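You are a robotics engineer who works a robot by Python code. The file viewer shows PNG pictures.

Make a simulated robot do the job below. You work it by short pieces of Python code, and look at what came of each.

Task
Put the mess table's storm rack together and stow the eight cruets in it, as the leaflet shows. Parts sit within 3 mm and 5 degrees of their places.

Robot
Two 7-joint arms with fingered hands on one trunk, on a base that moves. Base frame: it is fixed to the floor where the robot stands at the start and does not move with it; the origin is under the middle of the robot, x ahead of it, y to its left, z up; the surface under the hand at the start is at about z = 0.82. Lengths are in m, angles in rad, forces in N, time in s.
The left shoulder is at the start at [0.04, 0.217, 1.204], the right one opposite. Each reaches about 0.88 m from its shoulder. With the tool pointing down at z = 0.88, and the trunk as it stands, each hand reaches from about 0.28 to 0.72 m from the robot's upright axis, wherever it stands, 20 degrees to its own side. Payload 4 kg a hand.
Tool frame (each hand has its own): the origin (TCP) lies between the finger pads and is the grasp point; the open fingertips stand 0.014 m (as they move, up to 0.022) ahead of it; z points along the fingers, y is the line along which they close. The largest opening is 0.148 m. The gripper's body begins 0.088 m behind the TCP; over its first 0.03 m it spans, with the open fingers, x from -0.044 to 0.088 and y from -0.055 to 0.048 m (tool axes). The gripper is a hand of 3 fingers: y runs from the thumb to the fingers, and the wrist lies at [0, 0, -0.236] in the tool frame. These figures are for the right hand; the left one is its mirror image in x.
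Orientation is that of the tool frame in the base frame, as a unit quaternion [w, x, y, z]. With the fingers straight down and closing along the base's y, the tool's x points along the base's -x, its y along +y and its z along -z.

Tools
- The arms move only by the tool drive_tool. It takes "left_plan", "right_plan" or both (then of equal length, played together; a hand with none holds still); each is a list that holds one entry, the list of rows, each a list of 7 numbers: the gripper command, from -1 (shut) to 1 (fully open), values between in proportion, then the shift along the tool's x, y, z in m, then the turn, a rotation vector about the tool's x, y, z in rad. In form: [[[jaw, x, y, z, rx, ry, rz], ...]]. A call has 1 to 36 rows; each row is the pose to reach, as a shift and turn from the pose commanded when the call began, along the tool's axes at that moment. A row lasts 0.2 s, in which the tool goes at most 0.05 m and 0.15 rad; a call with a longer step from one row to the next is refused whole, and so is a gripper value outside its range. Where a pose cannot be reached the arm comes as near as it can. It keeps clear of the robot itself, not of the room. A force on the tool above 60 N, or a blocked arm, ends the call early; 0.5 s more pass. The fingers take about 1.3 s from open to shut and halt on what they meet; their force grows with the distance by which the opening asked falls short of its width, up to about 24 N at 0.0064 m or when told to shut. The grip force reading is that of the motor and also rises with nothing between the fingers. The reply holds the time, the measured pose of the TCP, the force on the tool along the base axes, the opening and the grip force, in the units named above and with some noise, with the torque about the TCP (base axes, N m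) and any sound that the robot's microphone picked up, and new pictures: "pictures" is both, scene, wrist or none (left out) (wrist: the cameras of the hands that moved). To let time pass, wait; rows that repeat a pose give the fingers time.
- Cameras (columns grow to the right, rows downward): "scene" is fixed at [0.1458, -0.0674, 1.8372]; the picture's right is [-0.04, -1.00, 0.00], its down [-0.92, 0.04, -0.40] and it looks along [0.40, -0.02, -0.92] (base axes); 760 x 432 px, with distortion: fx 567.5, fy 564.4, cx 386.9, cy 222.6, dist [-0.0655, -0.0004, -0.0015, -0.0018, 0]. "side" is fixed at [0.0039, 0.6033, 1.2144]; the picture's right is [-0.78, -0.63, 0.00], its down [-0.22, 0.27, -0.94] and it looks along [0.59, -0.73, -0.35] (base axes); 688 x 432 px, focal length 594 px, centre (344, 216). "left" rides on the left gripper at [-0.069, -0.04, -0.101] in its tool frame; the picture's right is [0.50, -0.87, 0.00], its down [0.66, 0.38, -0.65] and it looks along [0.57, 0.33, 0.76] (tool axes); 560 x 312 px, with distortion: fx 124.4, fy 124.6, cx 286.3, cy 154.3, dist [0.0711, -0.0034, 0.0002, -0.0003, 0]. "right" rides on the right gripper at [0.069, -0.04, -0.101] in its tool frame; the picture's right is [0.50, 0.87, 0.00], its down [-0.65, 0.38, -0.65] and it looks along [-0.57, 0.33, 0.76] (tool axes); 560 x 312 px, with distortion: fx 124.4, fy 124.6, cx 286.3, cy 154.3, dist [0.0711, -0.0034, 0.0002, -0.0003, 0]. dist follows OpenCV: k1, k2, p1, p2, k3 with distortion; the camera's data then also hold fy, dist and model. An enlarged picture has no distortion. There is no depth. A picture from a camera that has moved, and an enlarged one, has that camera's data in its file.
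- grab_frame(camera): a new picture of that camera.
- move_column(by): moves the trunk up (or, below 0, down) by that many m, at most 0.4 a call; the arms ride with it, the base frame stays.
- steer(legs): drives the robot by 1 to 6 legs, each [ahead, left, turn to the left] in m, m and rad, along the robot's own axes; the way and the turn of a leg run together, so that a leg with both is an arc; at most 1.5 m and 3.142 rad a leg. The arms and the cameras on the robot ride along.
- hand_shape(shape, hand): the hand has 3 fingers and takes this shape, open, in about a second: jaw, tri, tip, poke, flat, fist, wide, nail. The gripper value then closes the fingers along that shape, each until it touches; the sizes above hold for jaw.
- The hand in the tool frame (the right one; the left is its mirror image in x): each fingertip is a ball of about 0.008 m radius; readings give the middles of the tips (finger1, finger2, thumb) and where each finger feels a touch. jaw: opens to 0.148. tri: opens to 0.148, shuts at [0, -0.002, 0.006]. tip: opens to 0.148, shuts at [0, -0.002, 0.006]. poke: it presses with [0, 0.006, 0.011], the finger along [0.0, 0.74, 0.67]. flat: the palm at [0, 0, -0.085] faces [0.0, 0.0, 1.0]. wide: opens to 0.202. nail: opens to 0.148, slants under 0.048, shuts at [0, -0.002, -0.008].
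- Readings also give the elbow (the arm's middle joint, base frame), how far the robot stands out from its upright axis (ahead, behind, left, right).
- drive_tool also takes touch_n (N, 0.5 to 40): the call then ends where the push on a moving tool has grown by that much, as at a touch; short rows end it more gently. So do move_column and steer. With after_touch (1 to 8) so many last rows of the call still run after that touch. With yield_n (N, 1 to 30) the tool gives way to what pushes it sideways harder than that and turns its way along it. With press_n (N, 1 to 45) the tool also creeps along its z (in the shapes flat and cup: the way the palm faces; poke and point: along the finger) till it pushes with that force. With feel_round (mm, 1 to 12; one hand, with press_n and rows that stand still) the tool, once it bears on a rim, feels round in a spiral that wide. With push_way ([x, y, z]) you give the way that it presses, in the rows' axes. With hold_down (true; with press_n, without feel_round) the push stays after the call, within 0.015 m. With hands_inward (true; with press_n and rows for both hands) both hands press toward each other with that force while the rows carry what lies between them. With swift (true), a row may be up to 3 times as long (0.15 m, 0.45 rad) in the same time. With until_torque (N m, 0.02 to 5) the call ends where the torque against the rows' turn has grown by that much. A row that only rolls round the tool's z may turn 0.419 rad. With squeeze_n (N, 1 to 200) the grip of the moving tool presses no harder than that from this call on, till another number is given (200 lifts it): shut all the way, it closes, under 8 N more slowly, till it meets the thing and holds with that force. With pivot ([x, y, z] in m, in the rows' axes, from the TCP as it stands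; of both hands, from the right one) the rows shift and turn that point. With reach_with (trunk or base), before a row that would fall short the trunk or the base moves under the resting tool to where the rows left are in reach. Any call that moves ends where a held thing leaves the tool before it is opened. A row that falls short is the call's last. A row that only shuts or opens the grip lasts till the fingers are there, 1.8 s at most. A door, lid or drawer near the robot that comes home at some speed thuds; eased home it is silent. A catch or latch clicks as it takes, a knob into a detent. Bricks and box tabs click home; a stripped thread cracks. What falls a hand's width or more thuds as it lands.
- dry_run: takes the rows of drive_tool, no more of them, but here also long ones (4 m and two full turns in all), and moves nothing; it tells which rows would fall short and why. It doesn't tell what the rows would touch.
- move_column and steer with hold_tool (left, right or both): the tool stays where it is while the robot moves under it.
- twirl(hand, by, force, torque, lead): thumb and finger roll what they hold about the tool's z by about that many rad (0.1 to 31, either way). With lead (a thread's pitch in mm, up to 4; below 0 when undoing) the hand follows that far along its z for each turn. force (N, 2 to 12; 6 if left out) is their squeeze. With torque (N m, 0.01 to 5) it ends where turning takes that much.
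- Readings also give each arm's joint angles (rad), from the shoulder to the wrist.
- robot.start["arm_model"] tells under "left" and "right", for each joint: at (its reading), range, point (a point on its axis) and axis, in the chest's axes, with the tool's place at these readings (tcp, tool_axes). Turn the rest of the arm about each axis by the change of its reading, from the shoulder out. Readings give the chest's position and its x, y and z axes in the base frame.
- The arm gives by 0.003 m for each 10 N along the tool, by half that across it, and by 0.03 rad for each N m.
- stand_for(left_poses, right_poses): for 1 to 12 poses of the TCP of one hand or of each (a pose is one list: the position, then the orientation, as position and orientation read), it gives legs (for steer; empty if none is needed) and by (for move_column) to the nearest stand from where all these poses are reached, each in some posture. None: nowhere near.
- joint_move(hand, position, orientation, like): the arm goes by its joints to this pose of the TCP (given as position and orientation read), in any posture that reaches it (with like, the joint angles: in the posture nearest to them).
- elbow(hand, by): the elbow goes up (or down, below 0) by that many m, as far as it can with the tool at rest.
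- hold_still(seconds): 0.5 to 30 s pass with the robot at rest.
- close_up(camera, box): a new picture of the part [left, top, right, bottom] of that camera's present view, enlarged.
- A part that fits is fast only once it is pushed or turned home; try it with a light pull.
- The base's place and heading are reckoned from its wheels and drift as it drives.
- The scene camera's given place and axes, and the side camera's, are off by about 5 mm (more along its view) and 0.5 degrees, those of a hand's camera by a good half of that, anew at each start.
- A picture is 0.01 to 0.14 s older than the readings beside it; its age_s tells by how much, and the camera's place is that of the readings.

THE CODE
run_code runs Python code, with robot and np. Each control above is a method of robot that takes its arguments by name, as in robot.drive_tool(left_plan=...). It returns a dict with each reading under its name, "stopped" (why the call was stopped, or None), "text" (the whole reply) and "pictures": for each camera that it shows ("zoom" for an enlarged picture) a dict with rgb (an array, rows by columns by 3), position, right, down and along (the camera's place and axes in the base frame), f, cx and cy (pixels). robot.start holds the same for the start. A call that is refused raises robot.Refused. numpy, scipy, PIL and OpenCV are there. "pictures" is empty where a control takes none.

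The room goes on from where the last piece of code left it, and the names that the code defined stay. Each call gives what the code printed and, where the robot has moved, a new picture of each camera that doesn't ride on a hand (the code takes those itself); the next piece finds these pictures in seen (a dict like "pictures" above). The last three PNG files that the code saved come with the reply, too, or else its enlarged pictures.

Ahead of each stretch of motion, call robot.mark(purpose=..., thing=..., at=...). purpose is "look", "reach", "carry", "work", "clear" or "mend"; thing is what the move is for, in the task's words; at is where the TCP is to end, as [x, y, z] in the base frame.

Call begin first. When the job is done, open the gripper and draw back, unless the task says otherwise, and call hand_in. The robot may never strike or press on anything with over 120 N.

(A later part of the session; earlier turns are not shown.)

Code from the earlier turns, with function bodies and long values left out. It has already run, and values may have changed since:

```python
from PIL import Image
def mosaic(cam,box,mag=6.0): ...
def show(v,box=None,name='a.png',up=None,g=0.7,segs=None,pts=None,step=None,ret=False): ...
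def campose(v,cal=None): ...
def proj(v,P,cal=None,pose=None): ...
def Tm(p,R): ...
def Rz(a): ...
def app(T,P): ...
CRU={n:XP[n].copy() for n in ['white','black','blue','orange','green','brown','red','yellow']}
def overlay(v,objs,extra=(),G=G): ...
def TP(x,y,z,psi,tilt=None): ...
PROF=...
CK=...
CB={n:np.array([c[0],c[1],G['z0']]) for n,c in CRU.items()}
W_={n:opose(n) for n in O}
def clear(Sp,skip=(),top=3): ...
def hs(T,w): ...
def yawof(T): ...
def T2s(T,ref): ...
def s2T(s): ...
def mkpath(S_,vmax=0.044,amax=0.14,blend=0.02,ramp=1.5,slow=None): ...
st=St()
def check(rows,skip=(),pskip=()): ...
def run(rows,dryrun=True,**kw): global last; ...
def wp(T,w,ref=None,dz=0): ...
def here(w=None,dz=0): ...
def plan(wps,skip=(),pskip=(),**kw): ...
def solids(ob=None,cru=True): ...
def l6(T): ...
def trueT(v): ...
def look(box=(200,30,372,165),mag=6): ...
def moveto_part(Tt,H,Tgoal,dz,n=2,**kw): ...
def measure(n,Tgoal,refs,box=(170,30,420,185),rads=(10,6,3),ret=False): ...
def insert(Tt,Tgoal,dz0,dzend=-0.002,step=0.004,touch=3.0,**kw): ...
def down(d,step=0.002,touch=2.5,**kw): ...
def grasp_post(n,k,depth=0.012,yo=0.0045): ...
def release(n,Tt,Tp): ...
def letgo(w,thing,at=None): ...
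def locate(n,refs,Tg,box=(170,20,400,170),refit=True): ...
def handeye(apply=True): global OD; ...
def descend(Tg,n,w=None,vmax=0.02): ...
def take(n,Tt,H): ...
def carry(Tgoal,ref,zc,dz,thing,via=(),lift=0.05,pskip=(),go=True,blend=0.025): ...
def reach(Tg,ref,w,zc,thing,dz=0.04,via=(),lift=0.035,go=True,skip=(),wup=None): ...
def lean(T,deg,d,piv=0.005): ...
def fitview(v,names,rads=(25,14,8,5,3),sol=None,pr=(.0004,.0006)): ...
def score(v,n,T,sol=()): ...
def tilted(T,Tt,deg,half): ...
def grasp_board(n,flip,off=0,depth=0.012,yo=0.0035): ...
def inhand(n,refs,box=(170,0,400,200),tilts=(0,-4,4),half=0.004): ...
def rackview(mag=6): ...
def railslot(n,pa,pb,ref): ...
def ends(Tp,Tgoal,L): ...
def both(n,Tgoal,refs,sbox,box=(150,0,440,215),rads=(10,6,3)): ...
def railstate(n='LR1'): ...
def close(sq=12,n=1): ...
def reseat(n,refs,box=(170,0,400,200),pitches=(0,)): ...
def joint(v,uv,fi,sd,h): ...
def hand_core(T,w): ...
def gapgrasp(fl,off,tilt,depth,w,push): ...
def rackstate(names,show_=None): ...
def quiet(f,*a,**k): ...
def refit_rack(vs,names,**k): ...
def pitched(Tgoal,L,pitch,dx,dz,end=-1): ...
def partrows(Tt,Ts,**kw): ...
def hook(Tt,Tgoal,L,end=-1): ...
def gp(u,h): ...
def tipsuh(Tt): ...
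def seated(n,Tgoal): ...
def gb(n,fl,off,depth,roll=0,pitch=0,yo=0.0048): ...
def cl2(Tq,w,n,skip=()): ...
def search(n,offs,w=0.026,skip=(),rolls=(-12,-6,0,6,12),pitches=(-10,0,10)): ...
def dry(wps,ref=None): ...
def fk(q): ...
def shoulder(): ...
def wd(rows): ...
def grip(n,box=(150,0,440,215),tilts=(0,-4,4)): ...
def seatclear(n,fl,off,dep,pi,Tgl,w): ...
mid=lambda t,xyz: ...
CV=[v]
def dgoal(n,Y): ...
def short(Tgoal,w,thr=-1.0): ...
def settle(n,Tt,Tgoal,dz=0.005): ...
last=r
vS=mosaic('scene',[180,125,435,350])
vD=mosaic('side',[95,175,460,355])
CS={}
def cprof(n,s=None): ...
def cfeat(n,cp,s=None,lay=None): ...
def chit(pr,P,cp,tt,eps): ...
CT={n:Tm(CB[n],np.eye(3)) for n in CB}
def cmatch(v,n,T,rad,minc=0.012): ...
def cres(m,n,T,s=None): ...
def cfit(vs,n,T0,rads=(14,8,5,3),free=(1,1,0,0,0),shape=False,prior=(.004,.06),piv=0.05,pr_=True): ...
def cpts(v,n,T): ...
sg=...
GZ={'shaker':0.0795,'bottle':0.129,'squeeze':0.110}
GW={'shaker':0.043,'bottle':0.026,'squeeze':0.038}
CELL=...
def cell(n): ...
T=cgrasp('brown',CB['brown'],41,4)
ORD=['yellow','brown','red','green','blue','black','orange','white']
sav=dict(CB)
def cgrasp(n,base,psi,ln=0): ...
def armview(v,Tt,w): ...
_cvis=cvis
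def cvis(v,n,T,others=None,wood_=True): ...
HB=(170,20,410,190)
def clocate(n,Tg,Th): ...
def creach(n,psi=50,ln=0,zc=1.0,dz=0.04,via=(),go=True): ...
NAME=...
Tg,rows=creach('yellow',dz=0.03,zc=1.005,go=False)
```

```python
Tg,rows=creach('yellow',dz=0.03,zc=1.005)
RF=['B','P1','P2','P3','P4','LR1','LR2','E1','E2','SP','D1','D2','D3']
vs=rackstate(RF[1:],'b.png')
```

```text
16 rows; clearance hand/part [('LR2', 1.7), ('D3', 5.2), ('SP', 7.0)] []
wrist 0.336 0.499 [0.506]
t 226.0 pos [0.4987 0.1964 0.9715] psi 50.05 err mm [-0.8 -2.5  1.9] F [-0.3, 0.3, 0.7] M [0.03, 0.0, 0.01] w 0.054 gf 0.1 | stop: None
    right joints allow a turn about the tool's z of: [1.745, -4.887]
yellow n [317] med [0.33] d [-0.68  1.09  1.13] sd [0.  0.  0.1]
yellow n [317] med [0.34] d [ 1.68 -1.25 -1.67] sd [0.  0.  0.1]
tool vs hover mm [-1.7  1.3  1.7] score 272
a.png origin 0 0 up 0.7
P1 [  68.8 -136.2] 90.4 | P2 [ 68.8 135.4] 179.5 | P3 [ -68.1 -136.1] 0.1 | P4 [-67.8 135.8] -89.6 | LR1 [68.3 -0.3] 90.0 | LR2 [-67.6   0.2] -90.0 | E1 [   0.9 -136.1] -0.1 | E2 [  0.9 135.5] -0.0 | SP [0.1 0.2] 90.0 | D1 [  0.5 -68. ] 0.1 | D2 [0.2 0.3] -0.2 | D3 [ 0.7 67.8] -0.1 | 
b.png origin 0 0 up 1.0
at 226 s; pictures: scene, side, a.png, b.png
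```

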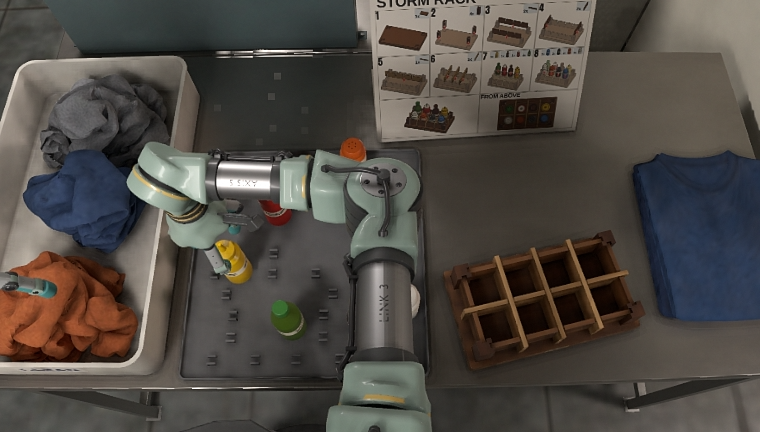

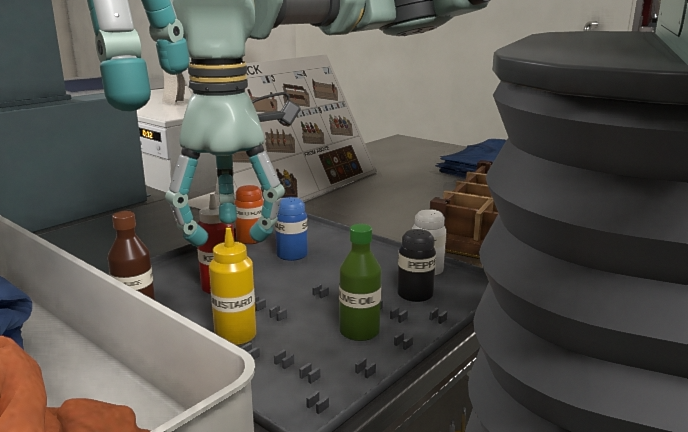

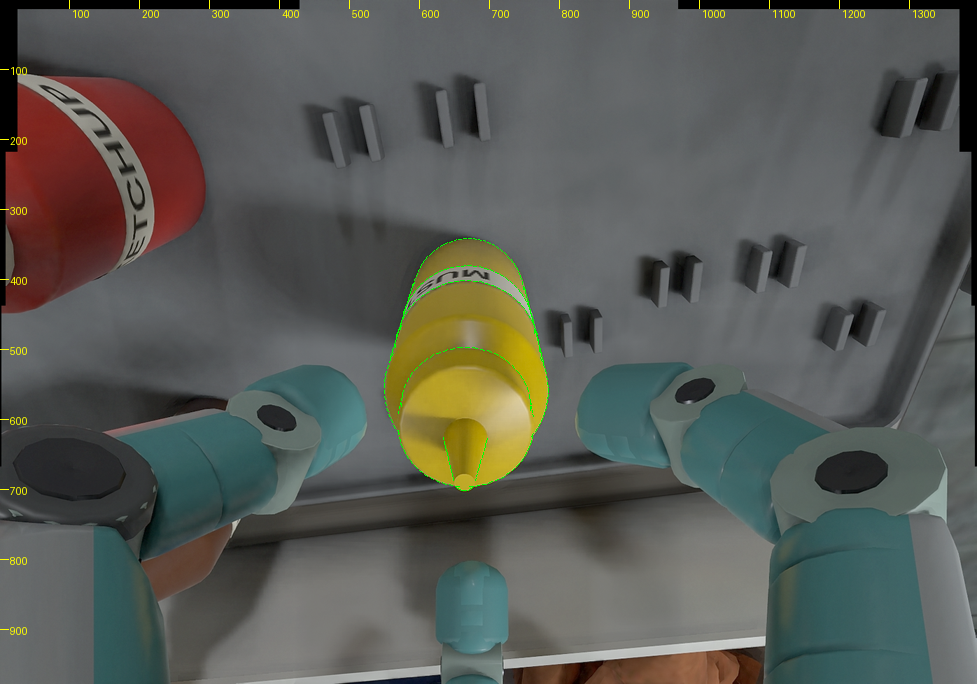

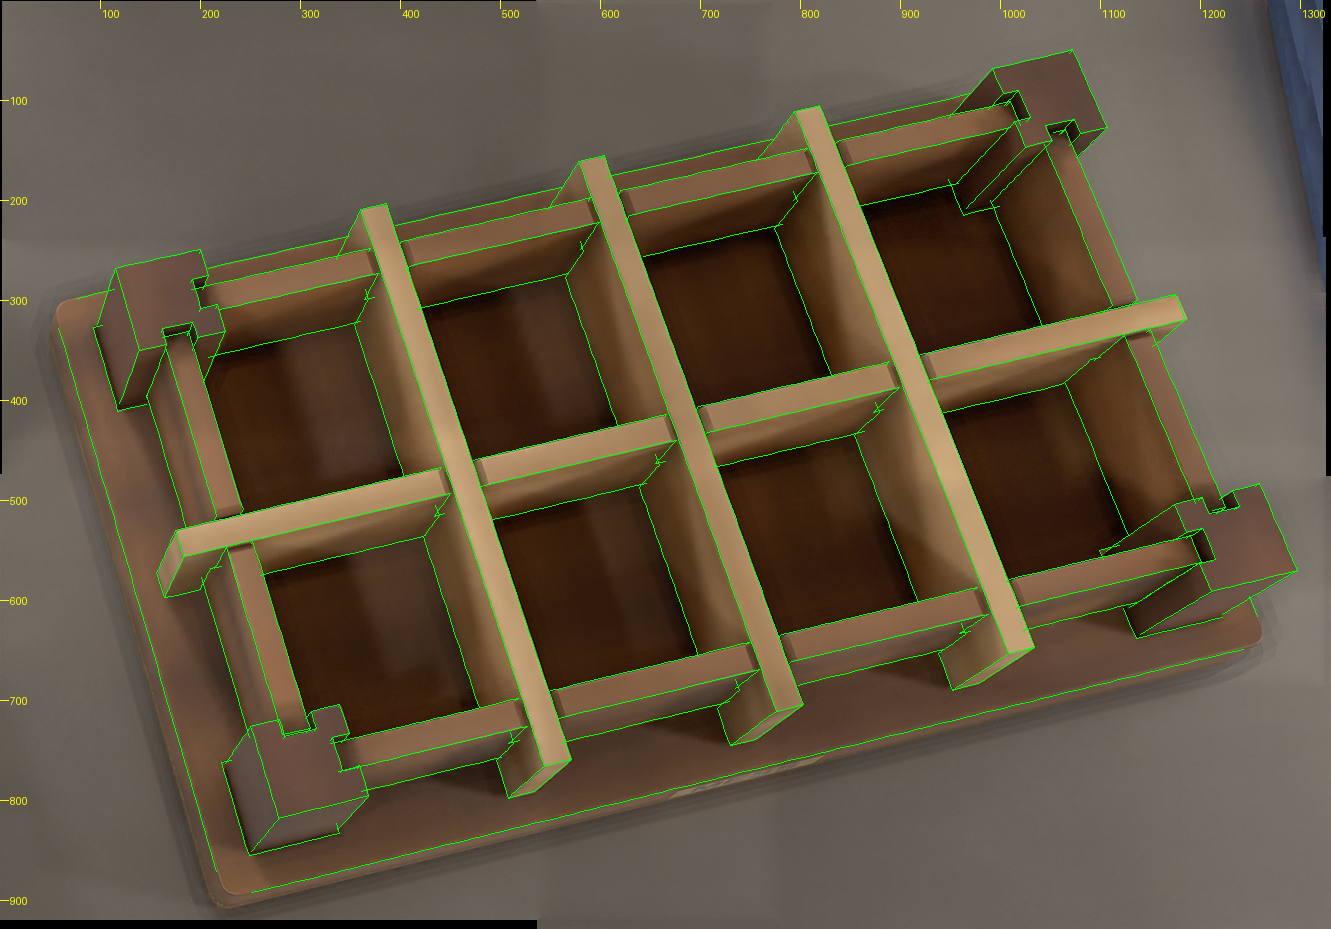

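```python
def tilt_(T): return np.round(np.degrees(np.arcsin(T[:2,2])),2)
def cgrip(n,Tg,sq=16):
    descend(Tg,n,vmax=0.018); close(sq)
    v=look(HB); Tt=trueT(v); armview(v,Tt,st.minw); H0=np.linalg.inv(s2T(st.cmd))@CT[n]
    T=cfit([v],n,Tt@H0,rads=(16,8,5,3),free=(1,1,1,1,1),piv=GZ[CK[n]]); H=np.linalg.inv(Tt)@T
    print('tilt',tilt_(T),'tips in cruet frame',[(round(np.hypot(*p[:2]),4),round(p[2],4)) for p in app(np.linalg.inv(H),last['right_fingertips'])])
    show(v,segs=cpts(v,n,T),up=0.7); return H
H=cgrip('yellow',Tg)
```

```text
4 rows; clearance hand/part [('red', 60.5), ('basket', 61.4), ('green', 79.9)] []
t 227.3 pos [0.5031 0.1942 0.939 ] psi 50.16 err mm [ 3.6 -4.7 -0.6] F [0.4, 0.4, 0.8] M [0.02, 0.0, 0.02] w 0.054 gf 0.1 | stop: None
    right joints allow a turn about the tool's z of: [1.745, -4.887]
t 228.7 pos [0.5033 0.1941 0.9387] psi 50.05 err mm [ 3.8 -4.8 -0.9] F [-0.2, 0.5, -0.9] M [0.0, -0.01, 0.02] w 0.0321 gf 11.4 | stop: None
    right_mean force: [0.01, 0.18, -0.05] / right_touch: [[0.0166, 0.0105, 0.0059], [-0.0183, 0.0107, 0.0056], [-0.0004, -0.0182, 0.0056]] / right joints allow a turn about the tool's z of: [1.745, -4.887]
[[0.022, 0.0121, 0.0056], [-0.0216, 0.0119, 0.0065], [0.0003, -0.0232, 0.0063]]
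yellow n [249] med [0.32] d [-0.2   1.04  1.07  5.9   1.37] sd [0.  0.1 0.1 1.4 0.6]
tilt [ 0.09 -0.27] tips in cruet frame [(np.float64(0.0253), np.float64(0.1094)), (np.float64(0.0237), np.float64(0.1083)), (np.float64(0.0241), np.float64(0.1087))]
a.png origin 0 0 up 0.7
at 229 s; pictures: scene, side, a.png
```

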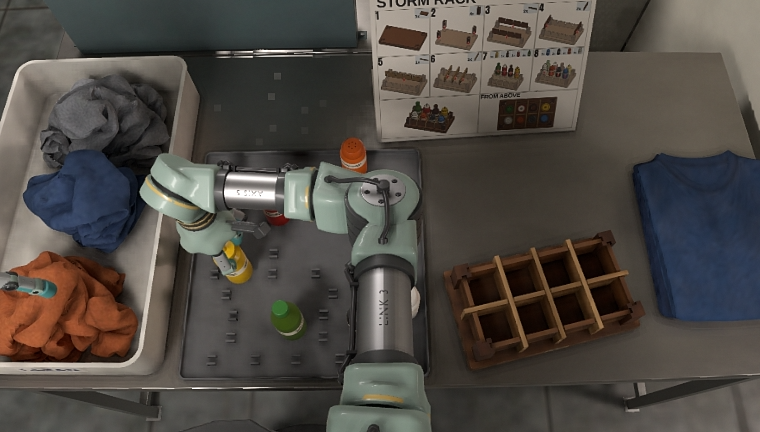

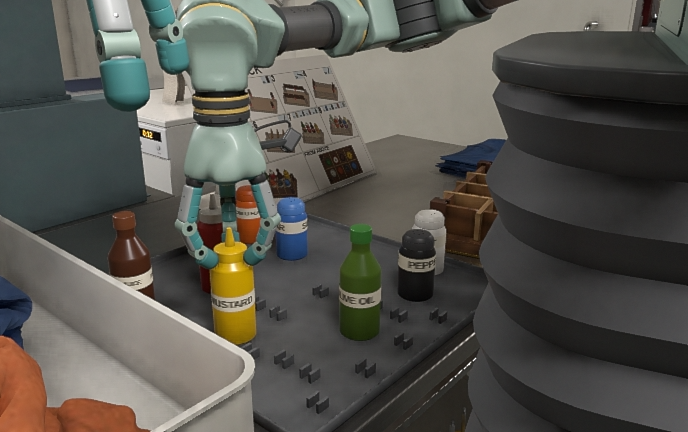

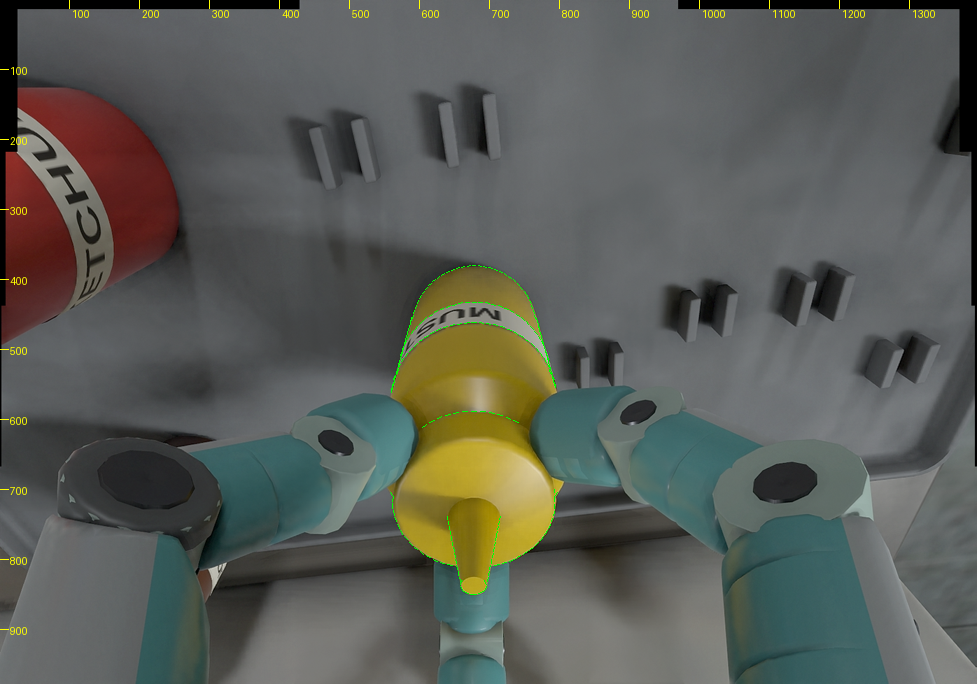

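```python
def ccarry(n,H,zb,psi=50,dz=0.062,via=(),go=True,lift=0.04):
    if st.held is None: take(n,s2T(st.cmd),H); CT.pop(n)
    Tp=s2T(st.cmd)@H; off=st.cmd[2]-Tp[2,3]; Tgoal=cgoal(n,psi)
    Te=Tgoal@np.linalg.inv(H); e=wp(Te,0,ref=psi,dz=dz); u=here(dz=lift); u2=here(); u2[2]=zb+off; m=e.copy(); m[2]=max(e[2]+0.02,zb+off if not len(via) else via[-1][2]+off)
    P=np.array([u2]+[np.r_[x[0],x[1],x[2]+off,0,0,0,0] for x in via]+[m]); L=np.r_[0,np.cumsum(np.linalg.norm(np.diff(P[:,:2],axis=0),axis=1))]; P[:,3:6]=u2[3:6]+(e[3:6]-u2[3:6])*(L/L[-1])[:,None]; P[:,6]=0
    rows=plan([u]+list(P)+[e],blend=0.02,slow=(0.012,0.012),vmax=0.042); print('wrist',wd(rows).min(),wd(rows).max())
    if not go: return rows
    robot.mark(purpose='carry',thing=NAME[n],at=Te[:3,3].tolist()); run(rows); return cmeas(n,dz)
def cgoal(n,psi=None):
    # upright in the cell; the yaw is free, so keep the hand's heading
    Tp=s2T(st.cmd)@st.held[1]; a=yawof(Tp)+(0 if psi is None else psi-st.cmd[3]); return Tm(cell(n)[:3,3],Rz(np.radians(a)))
def cmeas(n,dz,box=(150,0,440,215),scene=True,sb=[430,190,660,385]):
    H=st.held[1]; v=look(box); Tt=trueT(v); armview(v,Tt,st.minw)
    T=cfit([v],n,Tt@H,rads=(12,6,3),free=(1,1,1,1,1),piv=GZ[CK[n]],pr_=False); H2=np.linalg.inv(Tt)@T; d=l6(np.linalg.inv(H)@H2); print('slip mm',np.round(d[:3]*1000,1),'deg',np.round(np.degrees(d[3:]),2))
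    CB[n]=T[:3,3].copy(); sol=solids(); CB.pop(n)
    fitview(v,RF,rads=(12,6,3),sol=sol); Tt=trueT(v); armview(v,Tt,st.minw); T=Tt@H2
    rep=lambda T,s:print(s,'base vs cell (rack axes) mm',np.round((app(np.linalg.inv(W_['B']),T[:3,3])-[*CELL[n],dz])*1000,1),'tilt',tilt_(T))
    rep(T,'hand:')
    sg=overlay(v,W_,sol[len(W_):])+cpts(v,n,T); I=show(v,segs=sg,up=0.55,ret=True)
    if scene:
        vs=mosaic('scene',sb); armview(vs,Tt,st.minw); m=cmatch(vs,n,T,5)
        if m is not None and len(m['i'])>25:
            Ts=cfit([vs],n,T,rads=(6,4,3),free=(1,1,0,0,0)); rep(Ts,'scene:')
        c=proj(vs,T[:3,3]+[0,0,0.05]); J=show(vs,box=(c[0]-250,c[1]-300,c[0]+250,c[1]+300),segs=cpts(vs,n,T),up=I.size[1]/600,ret=True)
        K=Image.new('RGB',(I.size[0]+J.size[0],I.size[1])); K.paste(I,(0,0)); K.paste(J,(I.size[0],0)); I=K
    I.save('a.png'); st.held=(n,H2); st.cmd=T2s(Tt,st.cmd[3]); return Tt,T
Tt,Tp=ccarry('yellow',H,0.935)
```

```text
20 rows; clearance hand/part [('red', 68.9), ('basket', 71.2), ('green', 85.1)] [('P1', 12.1), ('SP', 16.7), ('D1', 16.7)]
wrist 0.402 0.553
t 234.1 pos [ 0.471  -0.4549  1.0219] psi 49.90 err mm [ 1.4 -4.1  0. ] F [0.5, 0.1, -1.3] M [0.0, 0.01, 0.0] w 0.0324 gf 15.9 | stop: None
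    right_touch: [[0.0146, 0.0105, 0.006], [-0.0181, 0.0095, 0.0068], [0.0002, -0.0165, 0.0054]] / right joints allow a turn about the tool's z of: [2.793, -3.142]
slip mm [-0.6 -1.4  0.2] deg [-0.92  0.46  0.  ]
view n 953 med 0.41 dv [ 0.5 -0.5 -0.4 -0.7 -0.6  0.4]
hand: base vs cell (rack axes) mm [-0.5 -2.2 -1.6] tilt [0.22 1.14]
yellow n [219] med [0.32] d [ 0.31 -0.21] sd [0. 0.]
scene: base vs cell (rack axes) mm [-0.2 -2.5 -1.6] tilt [0.22 1.14]
at 234 s; pictures: scene, side, a.png
```

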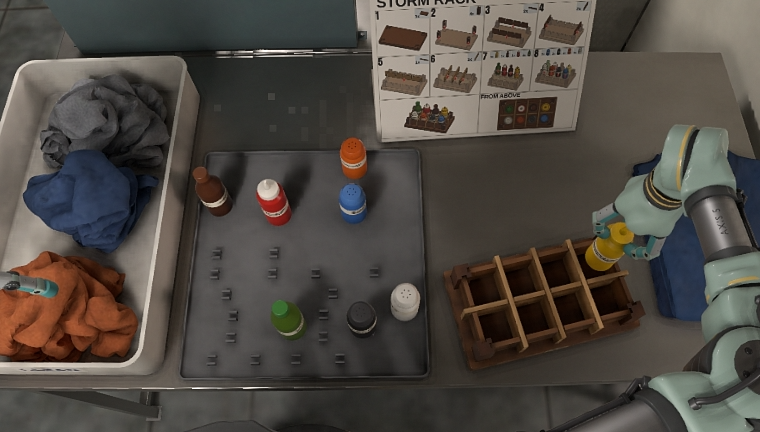

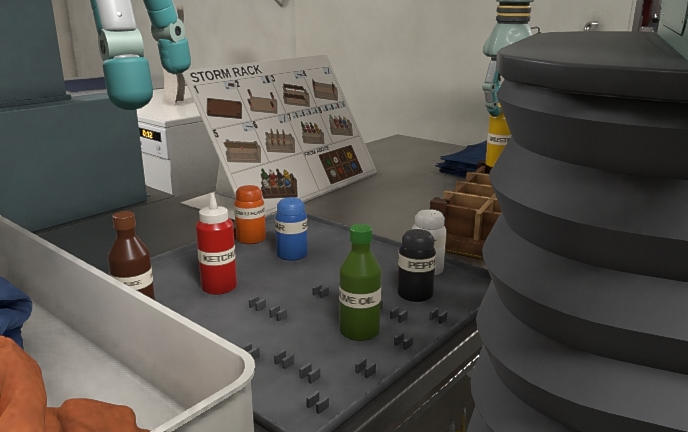

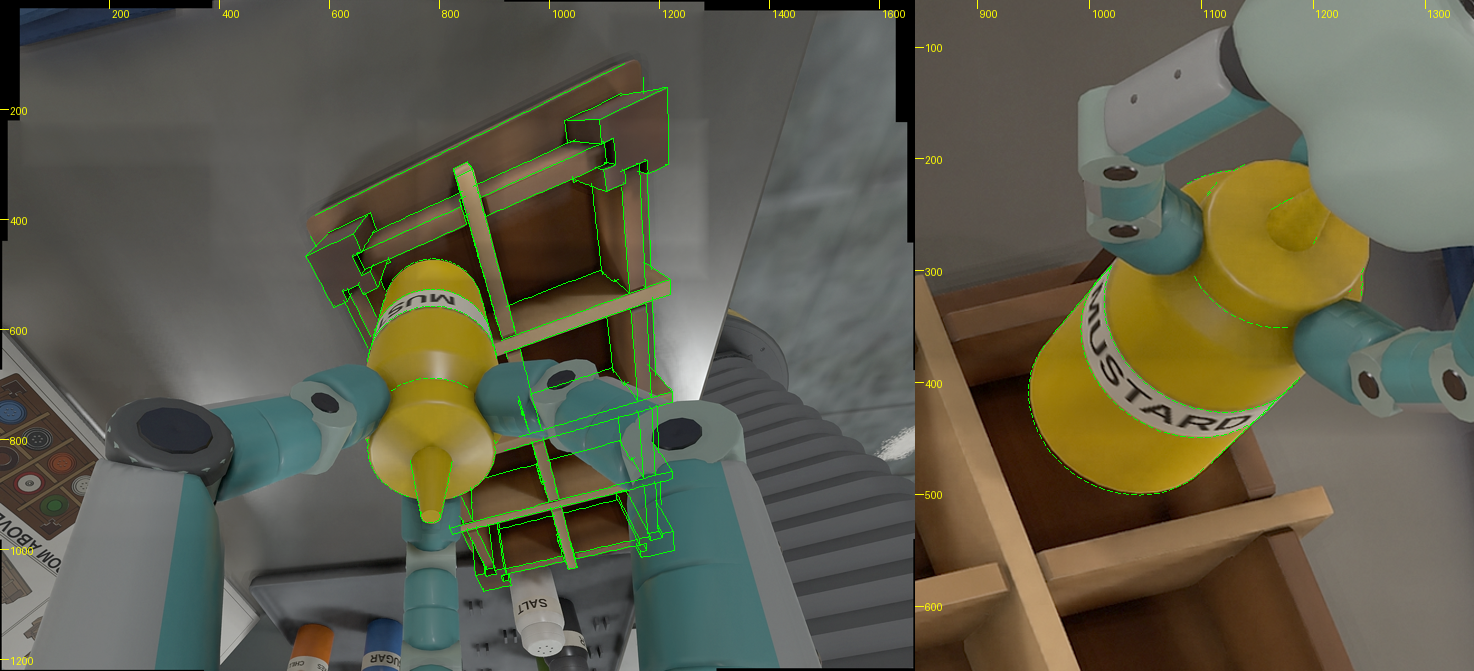

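```python
def clower(n,dz0=0.062,dz1=0.005):
    Te=cgoal(n)@np.linalg.inv(st.held[1]); a=wp(Te,0,dz=dz0-0.008); b=wp(Te,0,dz=dz1)
    rows=plan([a,b],vmax=0.016,blend=0.003,pskip=['B']); run(rows); return cmeas(n,dz1)
Tt,Tp=clower('yellow')
```

```text
5 rows; clearance hand/part [('P1', 50.2), ('SP', 55.4), ('D1', 56.1)] [('SP', 5.0), ('D1', 5.5), ('E1', 5.7)]
t 235.6 pos [ 0.4709 -0.4546  0.9651] psi 49.69 err mm [ 1.6 -3.3  0.4] F [0.3, 0.6, -1.9] M [0.01, 0.0, -0.03] w 0.0319 gf 16.3 | stop: None
    right_touch: [[0.0147, 0.0098, 0.0051], [-0.018, 0.0096, 0.0052], [-0.0002, -0.0169, 0.0065]] / right joints allow a turn about the tool's z of: [2.793, -3.142]
slip mm [ 0.  -0.1 -0.1] deg [-0.11  0.    0.  ]
view n 905 med 0.41 dv [-0.9 -0.6 -0.8  0.3 -0.1 -0.4]
hand: base vs cell (rack axes) mm [-1.6 -0.4 -0.1] tilt [0.26 0.22]
yellow n [168] med [0.37] d [-0.13 -0.2 ] sd [0.  0.1]
scene: base vs cell (rack axes) mm [-1.8 -0.5 -0.1] tilt [0.26 0.22]
at 236 s; pictures: scene, side, a.png
```

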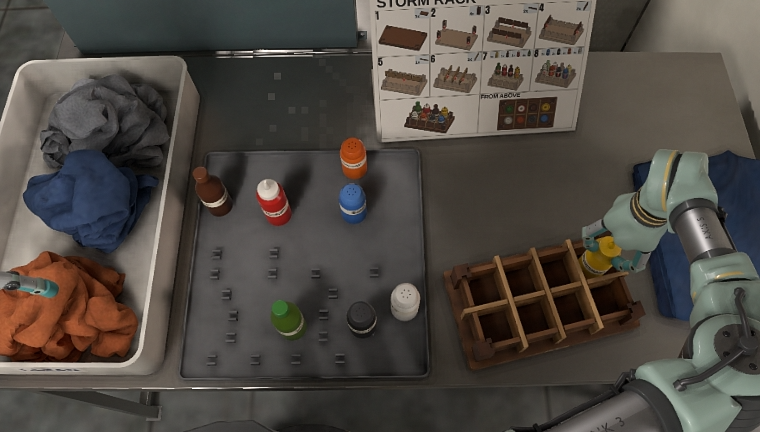

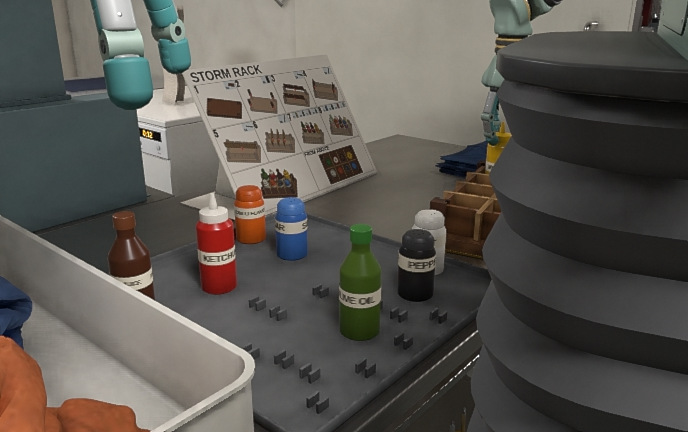

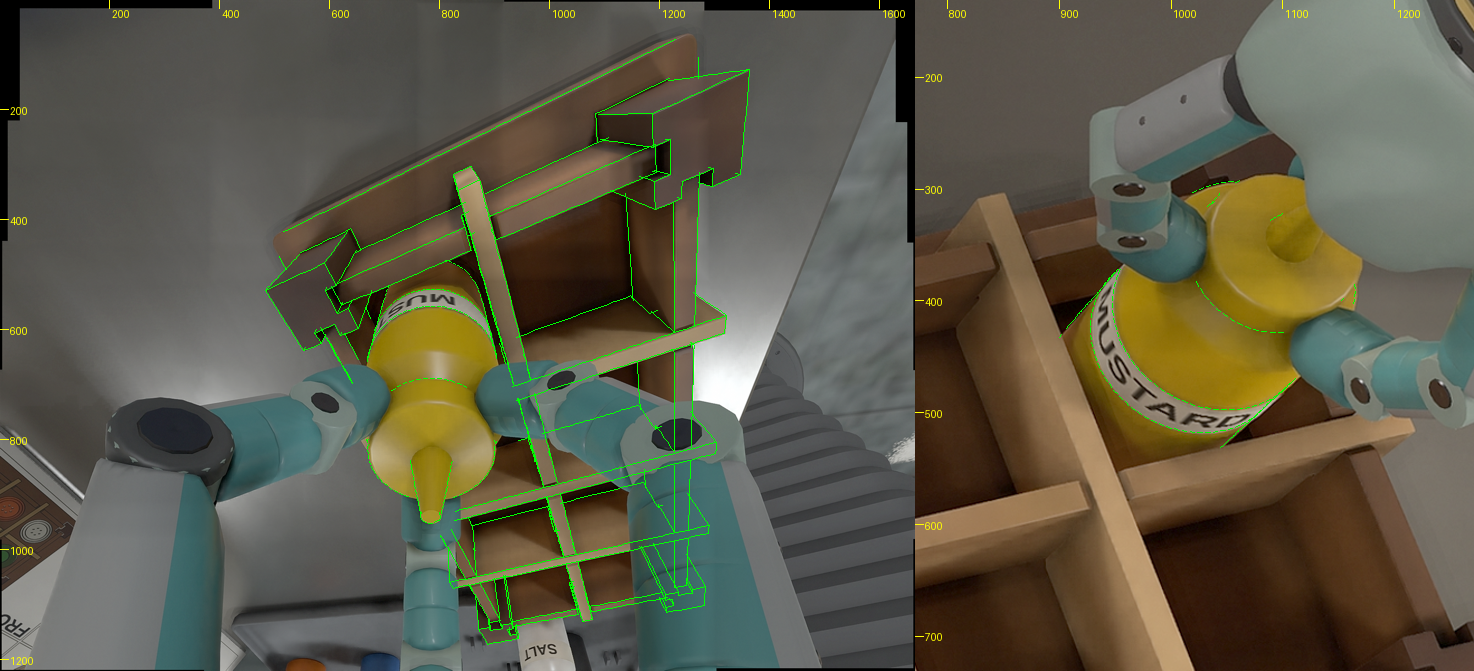

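```python
def cdown(n,gain=0.85):
    Tg_=cgoal(n); Tp=s2T(st.cmd)@st.held[1]; Tg_[:2,3]=Tp[:2,3]+gain*(Tg_[:2,3]+0.0002*W_['B'][:2,0]-Tp[:2,3]); Te=Tg_@np.linalg.inv(st.held[1])
    run([wp(Te,0,dz=z) for z in (0.0035,0.002,0.0005,-0.001)],touch_n=2.0,dryrun=False); return cmeas(n,0)
Tt,Tp=cdown('yellow')
```

```text
STOPPED
t 237.3 pos [ 0.4711 -0.4536  0.9609] psi 49.80 err mm [0. 0. 0.] F [0.8, 0.3, -0.1] M [0.0, 0.01, 0.03] w 0.0319 gf 16.3 | stop: stopped in row 4 (right hand): the force on the tool changed by as much as was asked; the commanded pose now lies on the row's line, as far along as the tool got
    right_touch: [[0.0156, 0.01, 0.0068], [-0.0177, 0.0101, 0.0066], [-0.0001, -0.0178, 0.0057]] / right joints allow a turn about the tool's z of: [2.793, -3.142] / stopped in row 4 (right hand): the force on the tool changed by as much as was asked; the commanded pose now lies on the row's line, as far along as the tool got
slip mm [ 0.4 -0.2  0.2] deg [-0.07 -0.19 -0.  ]
view n 890 med 0.40 dv [-0.6 -0.1 -1.2 -1.6 -0.2 -1.2]
hand: base vs cell (rack axes) mm [ 0.9  0.7 -0.1] tilt [-0.41 -0.26]
yellow n [169] med [0.2] d [ 0.15 -0.19] sd [0. 0.]
scene: base vs cell (rack axes) mm [ 1.   0.5 -0.1] tilt [-0.41 -0.26]
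at 237 s; pictures: scene, side, a.png
```

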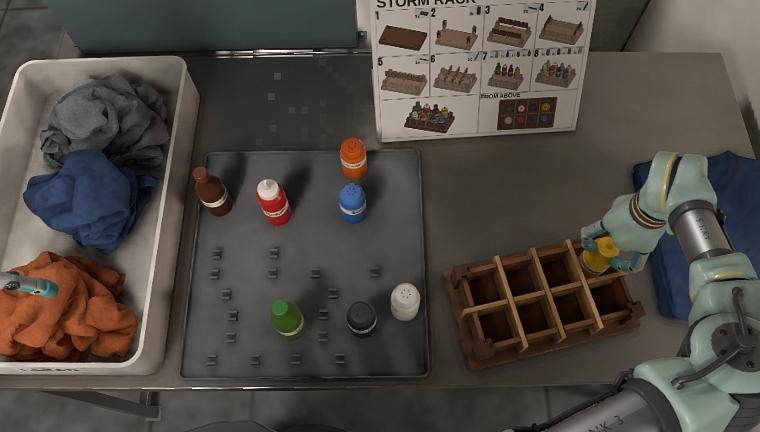

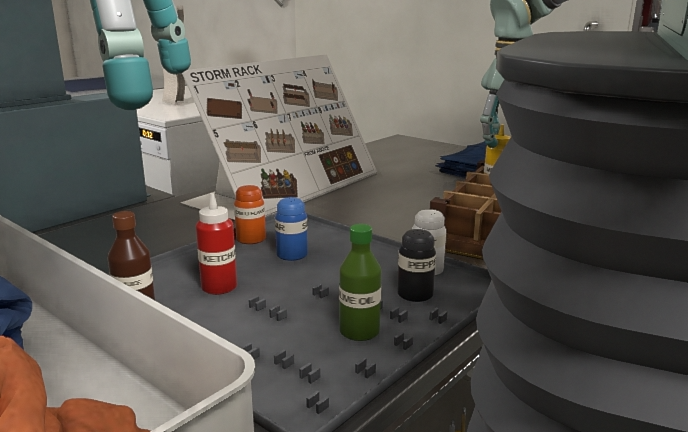

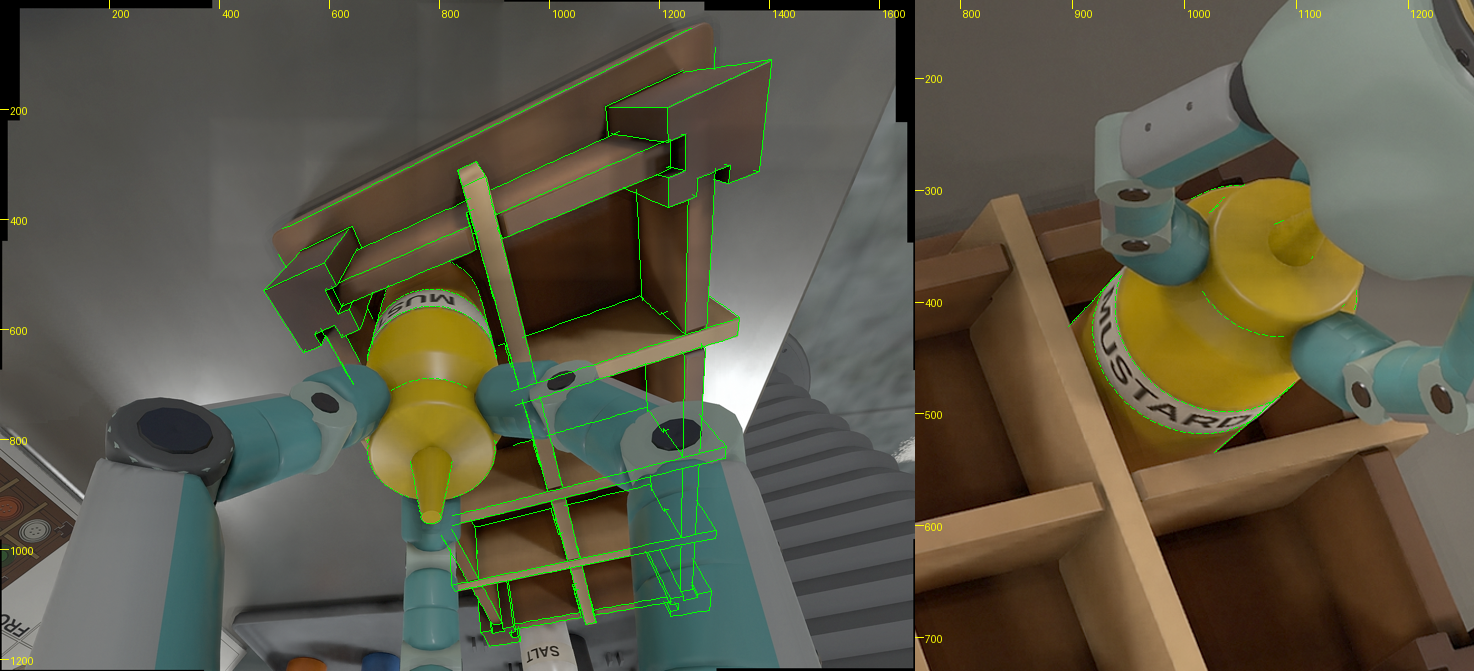

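```python
def cletgo(n,Tt,Tp,extra=0.013):
    b=Tp[:3,3].copy(); b[2]=W_['B'][2,3]; st.held=None; CB[n]=b; CT[n]=Tm(b,np.eye(3)); r=letgo(GW[CK[n]]+extra,NAME[n]); print(r['right_fingertips'])
cletgo('yellow',Tt,Tp)
Tg,rows=creach('brown',ln=4,dz=0.028,zc=1.025,go=False); print(rows[:,[0,1,2,3,6]].round(3)); print(dry(list(rows)+[wp(Tg,0.044)])[:200])
Image.new('RGB',(8,8)).save('z.png')
```

```text
t 238.4 pos [ 0.4708 -0.4538  0.961 ] psi 49.69 err mm [ 1.6 -2.8  1.4] F [-0.3, 0.3, -0.3] M [-0.01, 0.03, 0.0] w 0.0504 gf 0.2 | stop: None
    right_mean force: [0.25, 0.09, -0.1] / right joints allow a turn about the tool's z of: [2.793, -3.142]
[[0.0291, 0.0174, 0.0055], [-0.0284, 0.0168, 0.0058], [-0.0008, -0.0337, 0.006]]
20 rows; clearance hand/part [('yellow', 5.0), ('brown', 15.5), ('red', 46.8)] []
wrist 0.463 0.621 [0.625]
[[ 0.469 -0.451  0.978 49.812  0.051]
 [ 0.471 -0.442  1.016 49.814  0.051]
 [ 0.481 -0.403  1.025 49.825  0.051]
 [ 0.491 -0.362  1.025 49.836  0.05 ]
 [ 0.501 -0.321  1.025 49.847  0.05 ]
 [ 0.511 -0.28   1.025 49.858  0.049]
 [ 0.521 -0.239  1.025 49.869  0.049]
 [ 0.531 -0.198  1.025 49.88   0.048]
 [ 0.541 -0.157  1.025 49.891  0.048]
 [ 0.551 -0.116  1.025 49.903  0.048]
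 [ 0.561 -0.075  1.025 49.914  0.047]
 [ 0.571 -0.034  1.025 49.925  0.047]
 [ 0.581  0.007  1.025 49.936  0.046]
 [ 0.591  0.048  1.025 49.947  0.046]
 [ 0.601  0.089  1.025 49.958  0.046]
 [ 0.611  0.13   1.025 49.969  0.045]
 [ 0.621  0.171  1.025 49.98   0.045]
 [ 0.631  0.212  1.024 49.991  0.044]
 [ 0.638  0.243  1.005 49.999  0.044]
 [ 0.639  0.245  0.987 50.     0.044]]
every row is in reach
right fingertips at the last pose, as now bent (base frame): [[0.608, 0.231, 0.951], [0.645, 0.275, 0.954], [0.665, 0.221, 0.954]]
at 238 s; pictures: scene, side, z.png
```

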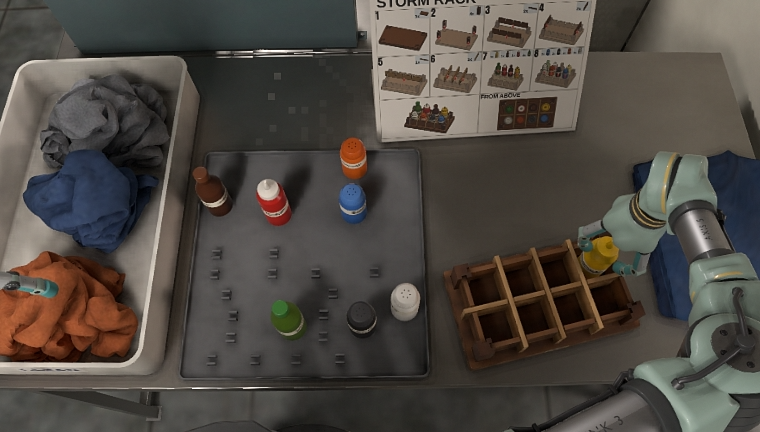

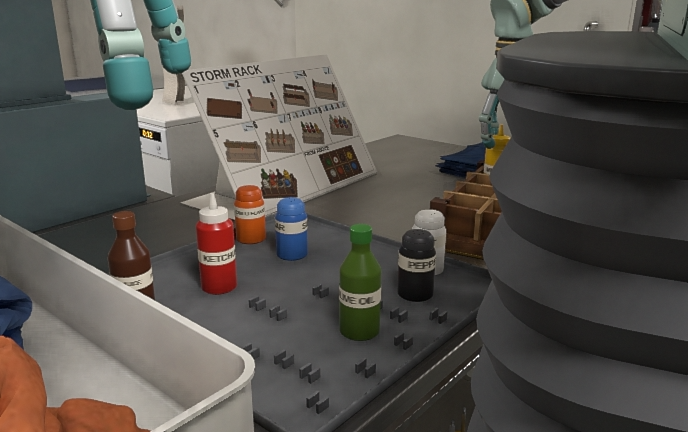

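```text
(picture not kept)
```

```python
def lagged(rows,tau=0.2):
    R=np.vstack([here(),rows]); t=np.arange(0,len(rows)*0.2+0.8,0.01); Q=np.stack([np.interp(t,np.arange(len(R))*0.2,R[:,k]) for k in range(7)],1); y=Q.copy()
    for i in range(1,len(t)): y[i]=y[i-1]+(Q[i]-y[i-1])*0.01/tau
    return y[10::10]
def plan(wps,skip=(),pskip=(),**kw):
    rows=mkpath([here()]+list(wps),**kw); print(len(rows),'rows; clearance hand/part',*check(rows,skip,pskip)); print('    with lag',*check(lagged(rows),skip,pskip)); return rows
Tg,rows=creach('brown',ln=4,dz=0.028,zc=1.038)
```

```text
20 rows; clearance hand/part [('yellow', 5.1), ('brown', 15.5), ('basket', 51.1)] []
    with lag [('yellow', 4.8), ('brown', 16.0), ('P1', 46.1)] []
wrist 0.462 0.621 [0.625]
t 243.8 pos [0.6385 0.242  0.9877] psi 50.10 err mm [-0.5 -3.3  1.1] F [-0.9, -0.2, 0.0] M [-0.01, 0.02, 0.01] w 0.0444 gf 0.1 | stop: None
    right joints allow a turn about the tool's z of: [2.094, -4.189]
brown n [284] med [0.45] d [ 0.81  1.76 -1.48] sd [0.  0.1 0.2]
brown n [284] med [0.45] d [ 2.14  1.04 -1.83] sd [0.  0.1 0.2]
tool vs hover mm [-2.1 -1.   1.8] score 220
a.png origin 0 0 up 0.7
at 244 s; pictures: scene, side, a.png
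```

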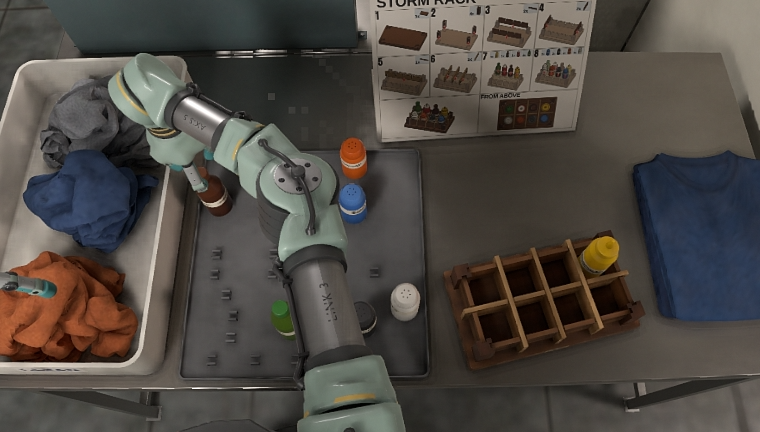

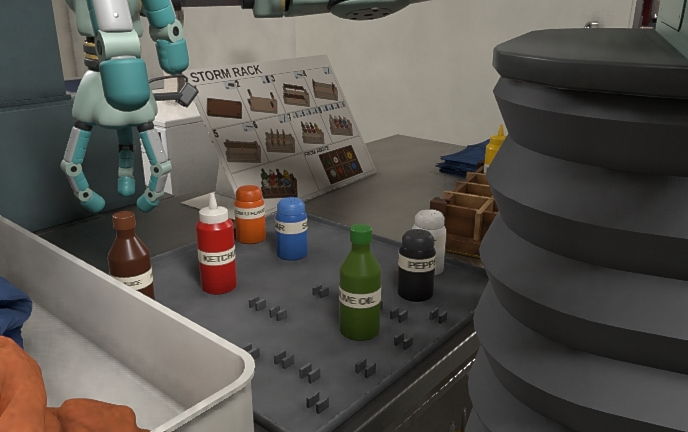

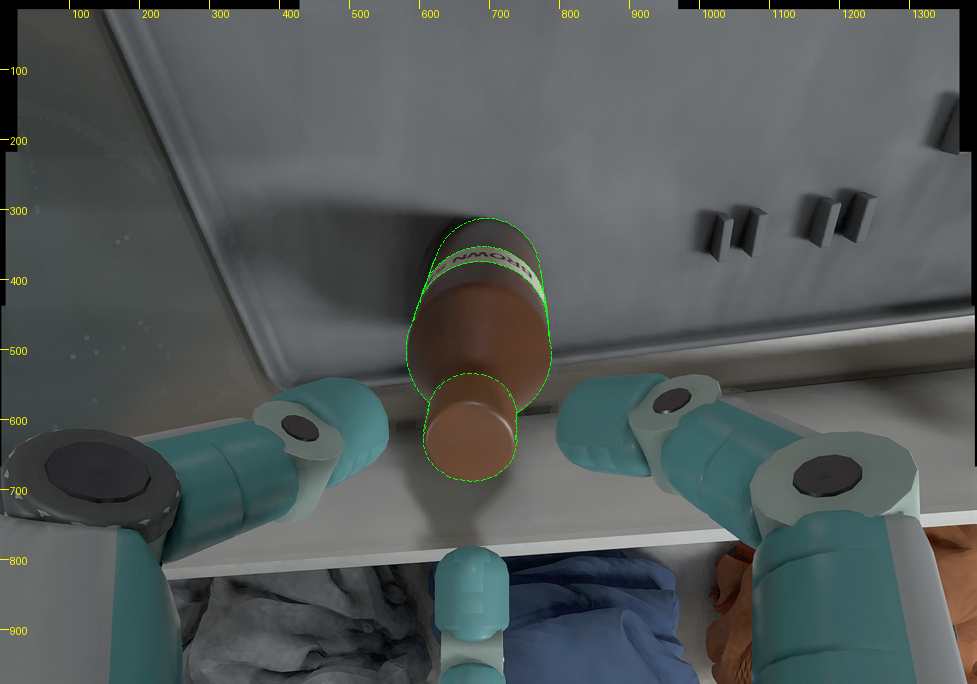

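```python
def ccheck(names,name='b.png'):
    vs=mosaic('scene',[430,190,660,385]); armview(vs,s2T(st.cmd),st.w); sg=[]
    for n in names:
        CT[n]=cfit([vs],n,CT[n],rads=(8,5,3),free=(1,1,0,0,0),pr_=False); CB[n]=CT[n][:3,3].copy(); m=cmatch(vs,n,CT[n],3)
        print(n,'vs cell mm',np.round((app(np.linalg.inv(W_['B']),CB[n])-[*CELL[n],0])*1000,1),'n',len(m['i']),'med %.2f'%np.median(np.abs(cres(m,n,CT[n])))); sg+=cpts(vs,n,CT[n])
    if name: show(vs,segs=sg,name=name,up=0.7)
    return vs
ccheck(['yellow'],None)
H=cgrip('brown',Tg)
```

```text
yellow vs cell mm [1.  0.6 0. ] n 293 med 0.21
3 rows; clearance hand/part [('basket', 30.0), ('red', 76.6), ('blue', 196.9)] []
    with lag [('basket', 30.2), ('red', 76.7), ('blue', 197.1)] []
t 244.9 pos [0.6407 0.2429 0.9582] psi 50.10 err mm [ 1.7 -2.4 -0.4] F [0.0, 0.5, -0.1] M [-0.02, 0.0, 0.02] w 0.0444 gf 0.0 | stop: None
    right joints allow a turn about the tool's z of: [2.094, -4.189]
t 246.5 pos [0.6426 0.2435 0.9582] psi 50.10 err mm [ 3.6 -1.8 -0.4] F [0.6, 0.3, 0.4] M [0.01, -0.02, -0.01] w 0.0214 gf 11.4 | stop: None
    right_mean force: [0.08, 0.2, 0.29] / right_touch: [[0.0116, 0.007, 0.0055], [-0.0094, 0.0064, 0.0056], [0.001, -0.0135, 0.0056]] / right joints allow a turn about the tool's z of: [2.094, -4.189]
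[[0.017, 0.0097, 0.0048], [-0.0152, 0.0084, 0.0061], [0.0002, -0.0176, 0.0061]]
brown n [230] med [0.38] d [-0.68 -1.12  0.42  3.43 -5.61] sd [0.1 0.2 0.2 1.4 0.8]
tilt [-0.17 -0.15] tips in cruet frame [(np.float64(0.0186), np.float64(0.1285)), (np.float64(0.0186), np.float64(0.1292)), (np.float64(0.0174), np.float64(0.1289))]
a.png origin 0 0 up 0.7
at 247 s; pictures: scene, side, a.png
```

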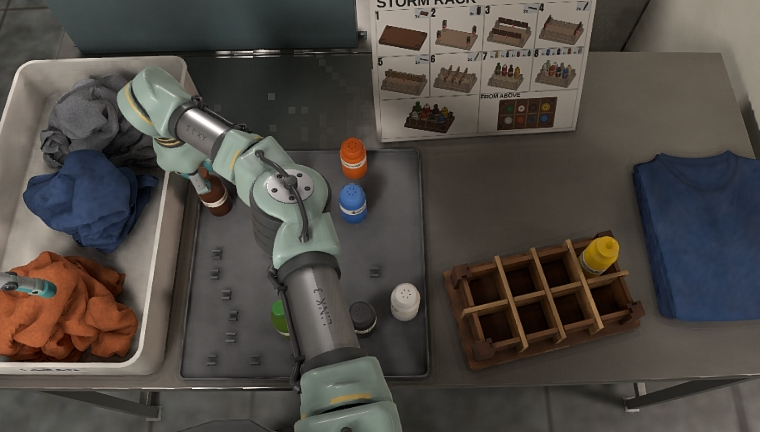

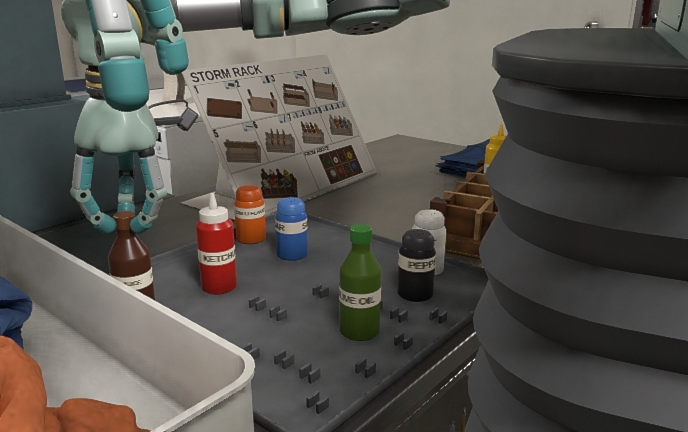

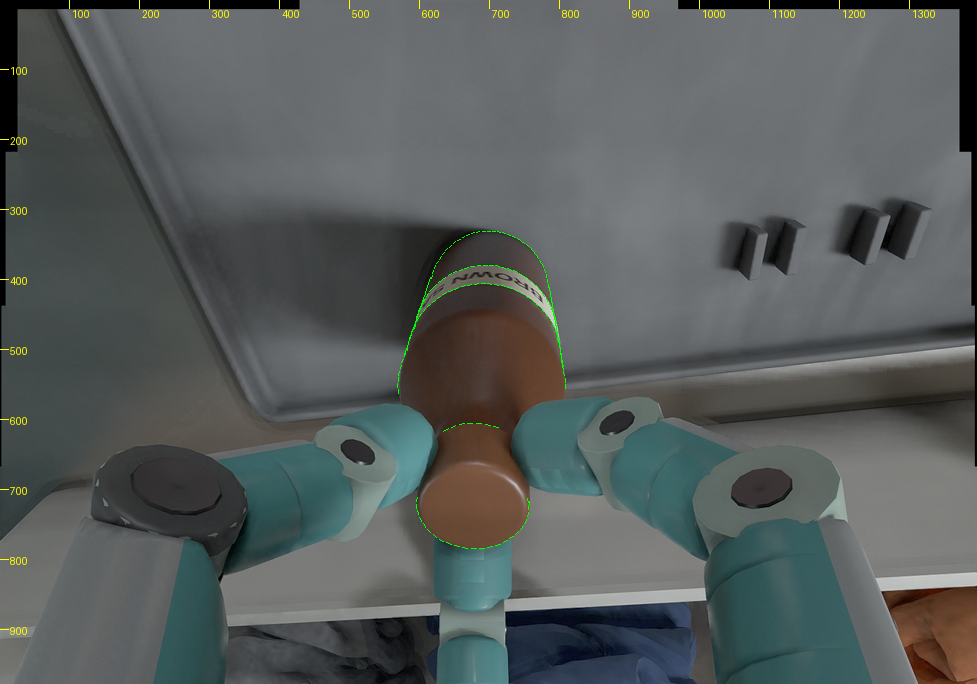

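```python
Tt,Tp=ccarry('brown',H,0.93,via=[[0.53,0.17,0.94]])
```

```text
21 rows; clearance hand/part [('basket', 42.6), ('yellow', 62.4), ('red', 81.5)] [('SP', 16.7), ('D1', 16.7), ('D2', 16.8)]
    with lag [('basket', 37.3), ('yellow', 62.8), ('red', 79.5)] [('D2', 16.9), ('SP', 17.0), ('LR1', 17.1)]
wrist 0.397 0.619
t 252.1 pos [ 0.4607 -0.3818  1.0397] psi 50.21 err mm [ 4.   0.3 -1.8] F [-0.2, -0.3, -2.0] M [0.01, 0.0, -0.03] w 0.0217 gf 15.9 | stop: None
    right_touch: [[0.0103, 0.0076, 0.0051], [-0.01, 0.0057, 0.0052], [0.0005, -0.0134, 0.0048]] / right joints allow a turn about the tool's z of: [2.618, -3.316]
slip mm [-0.8 -1.7  0.5] deg [-0.86  0.3  -0.  ]
view n 666 med 0.38 dv [-0.9 -0.7 -0.8 -0.3  0.8  0.3]
hand: base vs cell (rack axes) mm [ 1.3  0.3 -1.9] tilt [0.27 1.16]
brown n [218] med [0.24] d [-0.   -0.15] sd [0. 0.]
scene: base vs cell (rack axes) mm [ 1.2  0.1 -1.9] tilt [0.27 1.16]
at 252 s; pictures: scene, side, a.png
```

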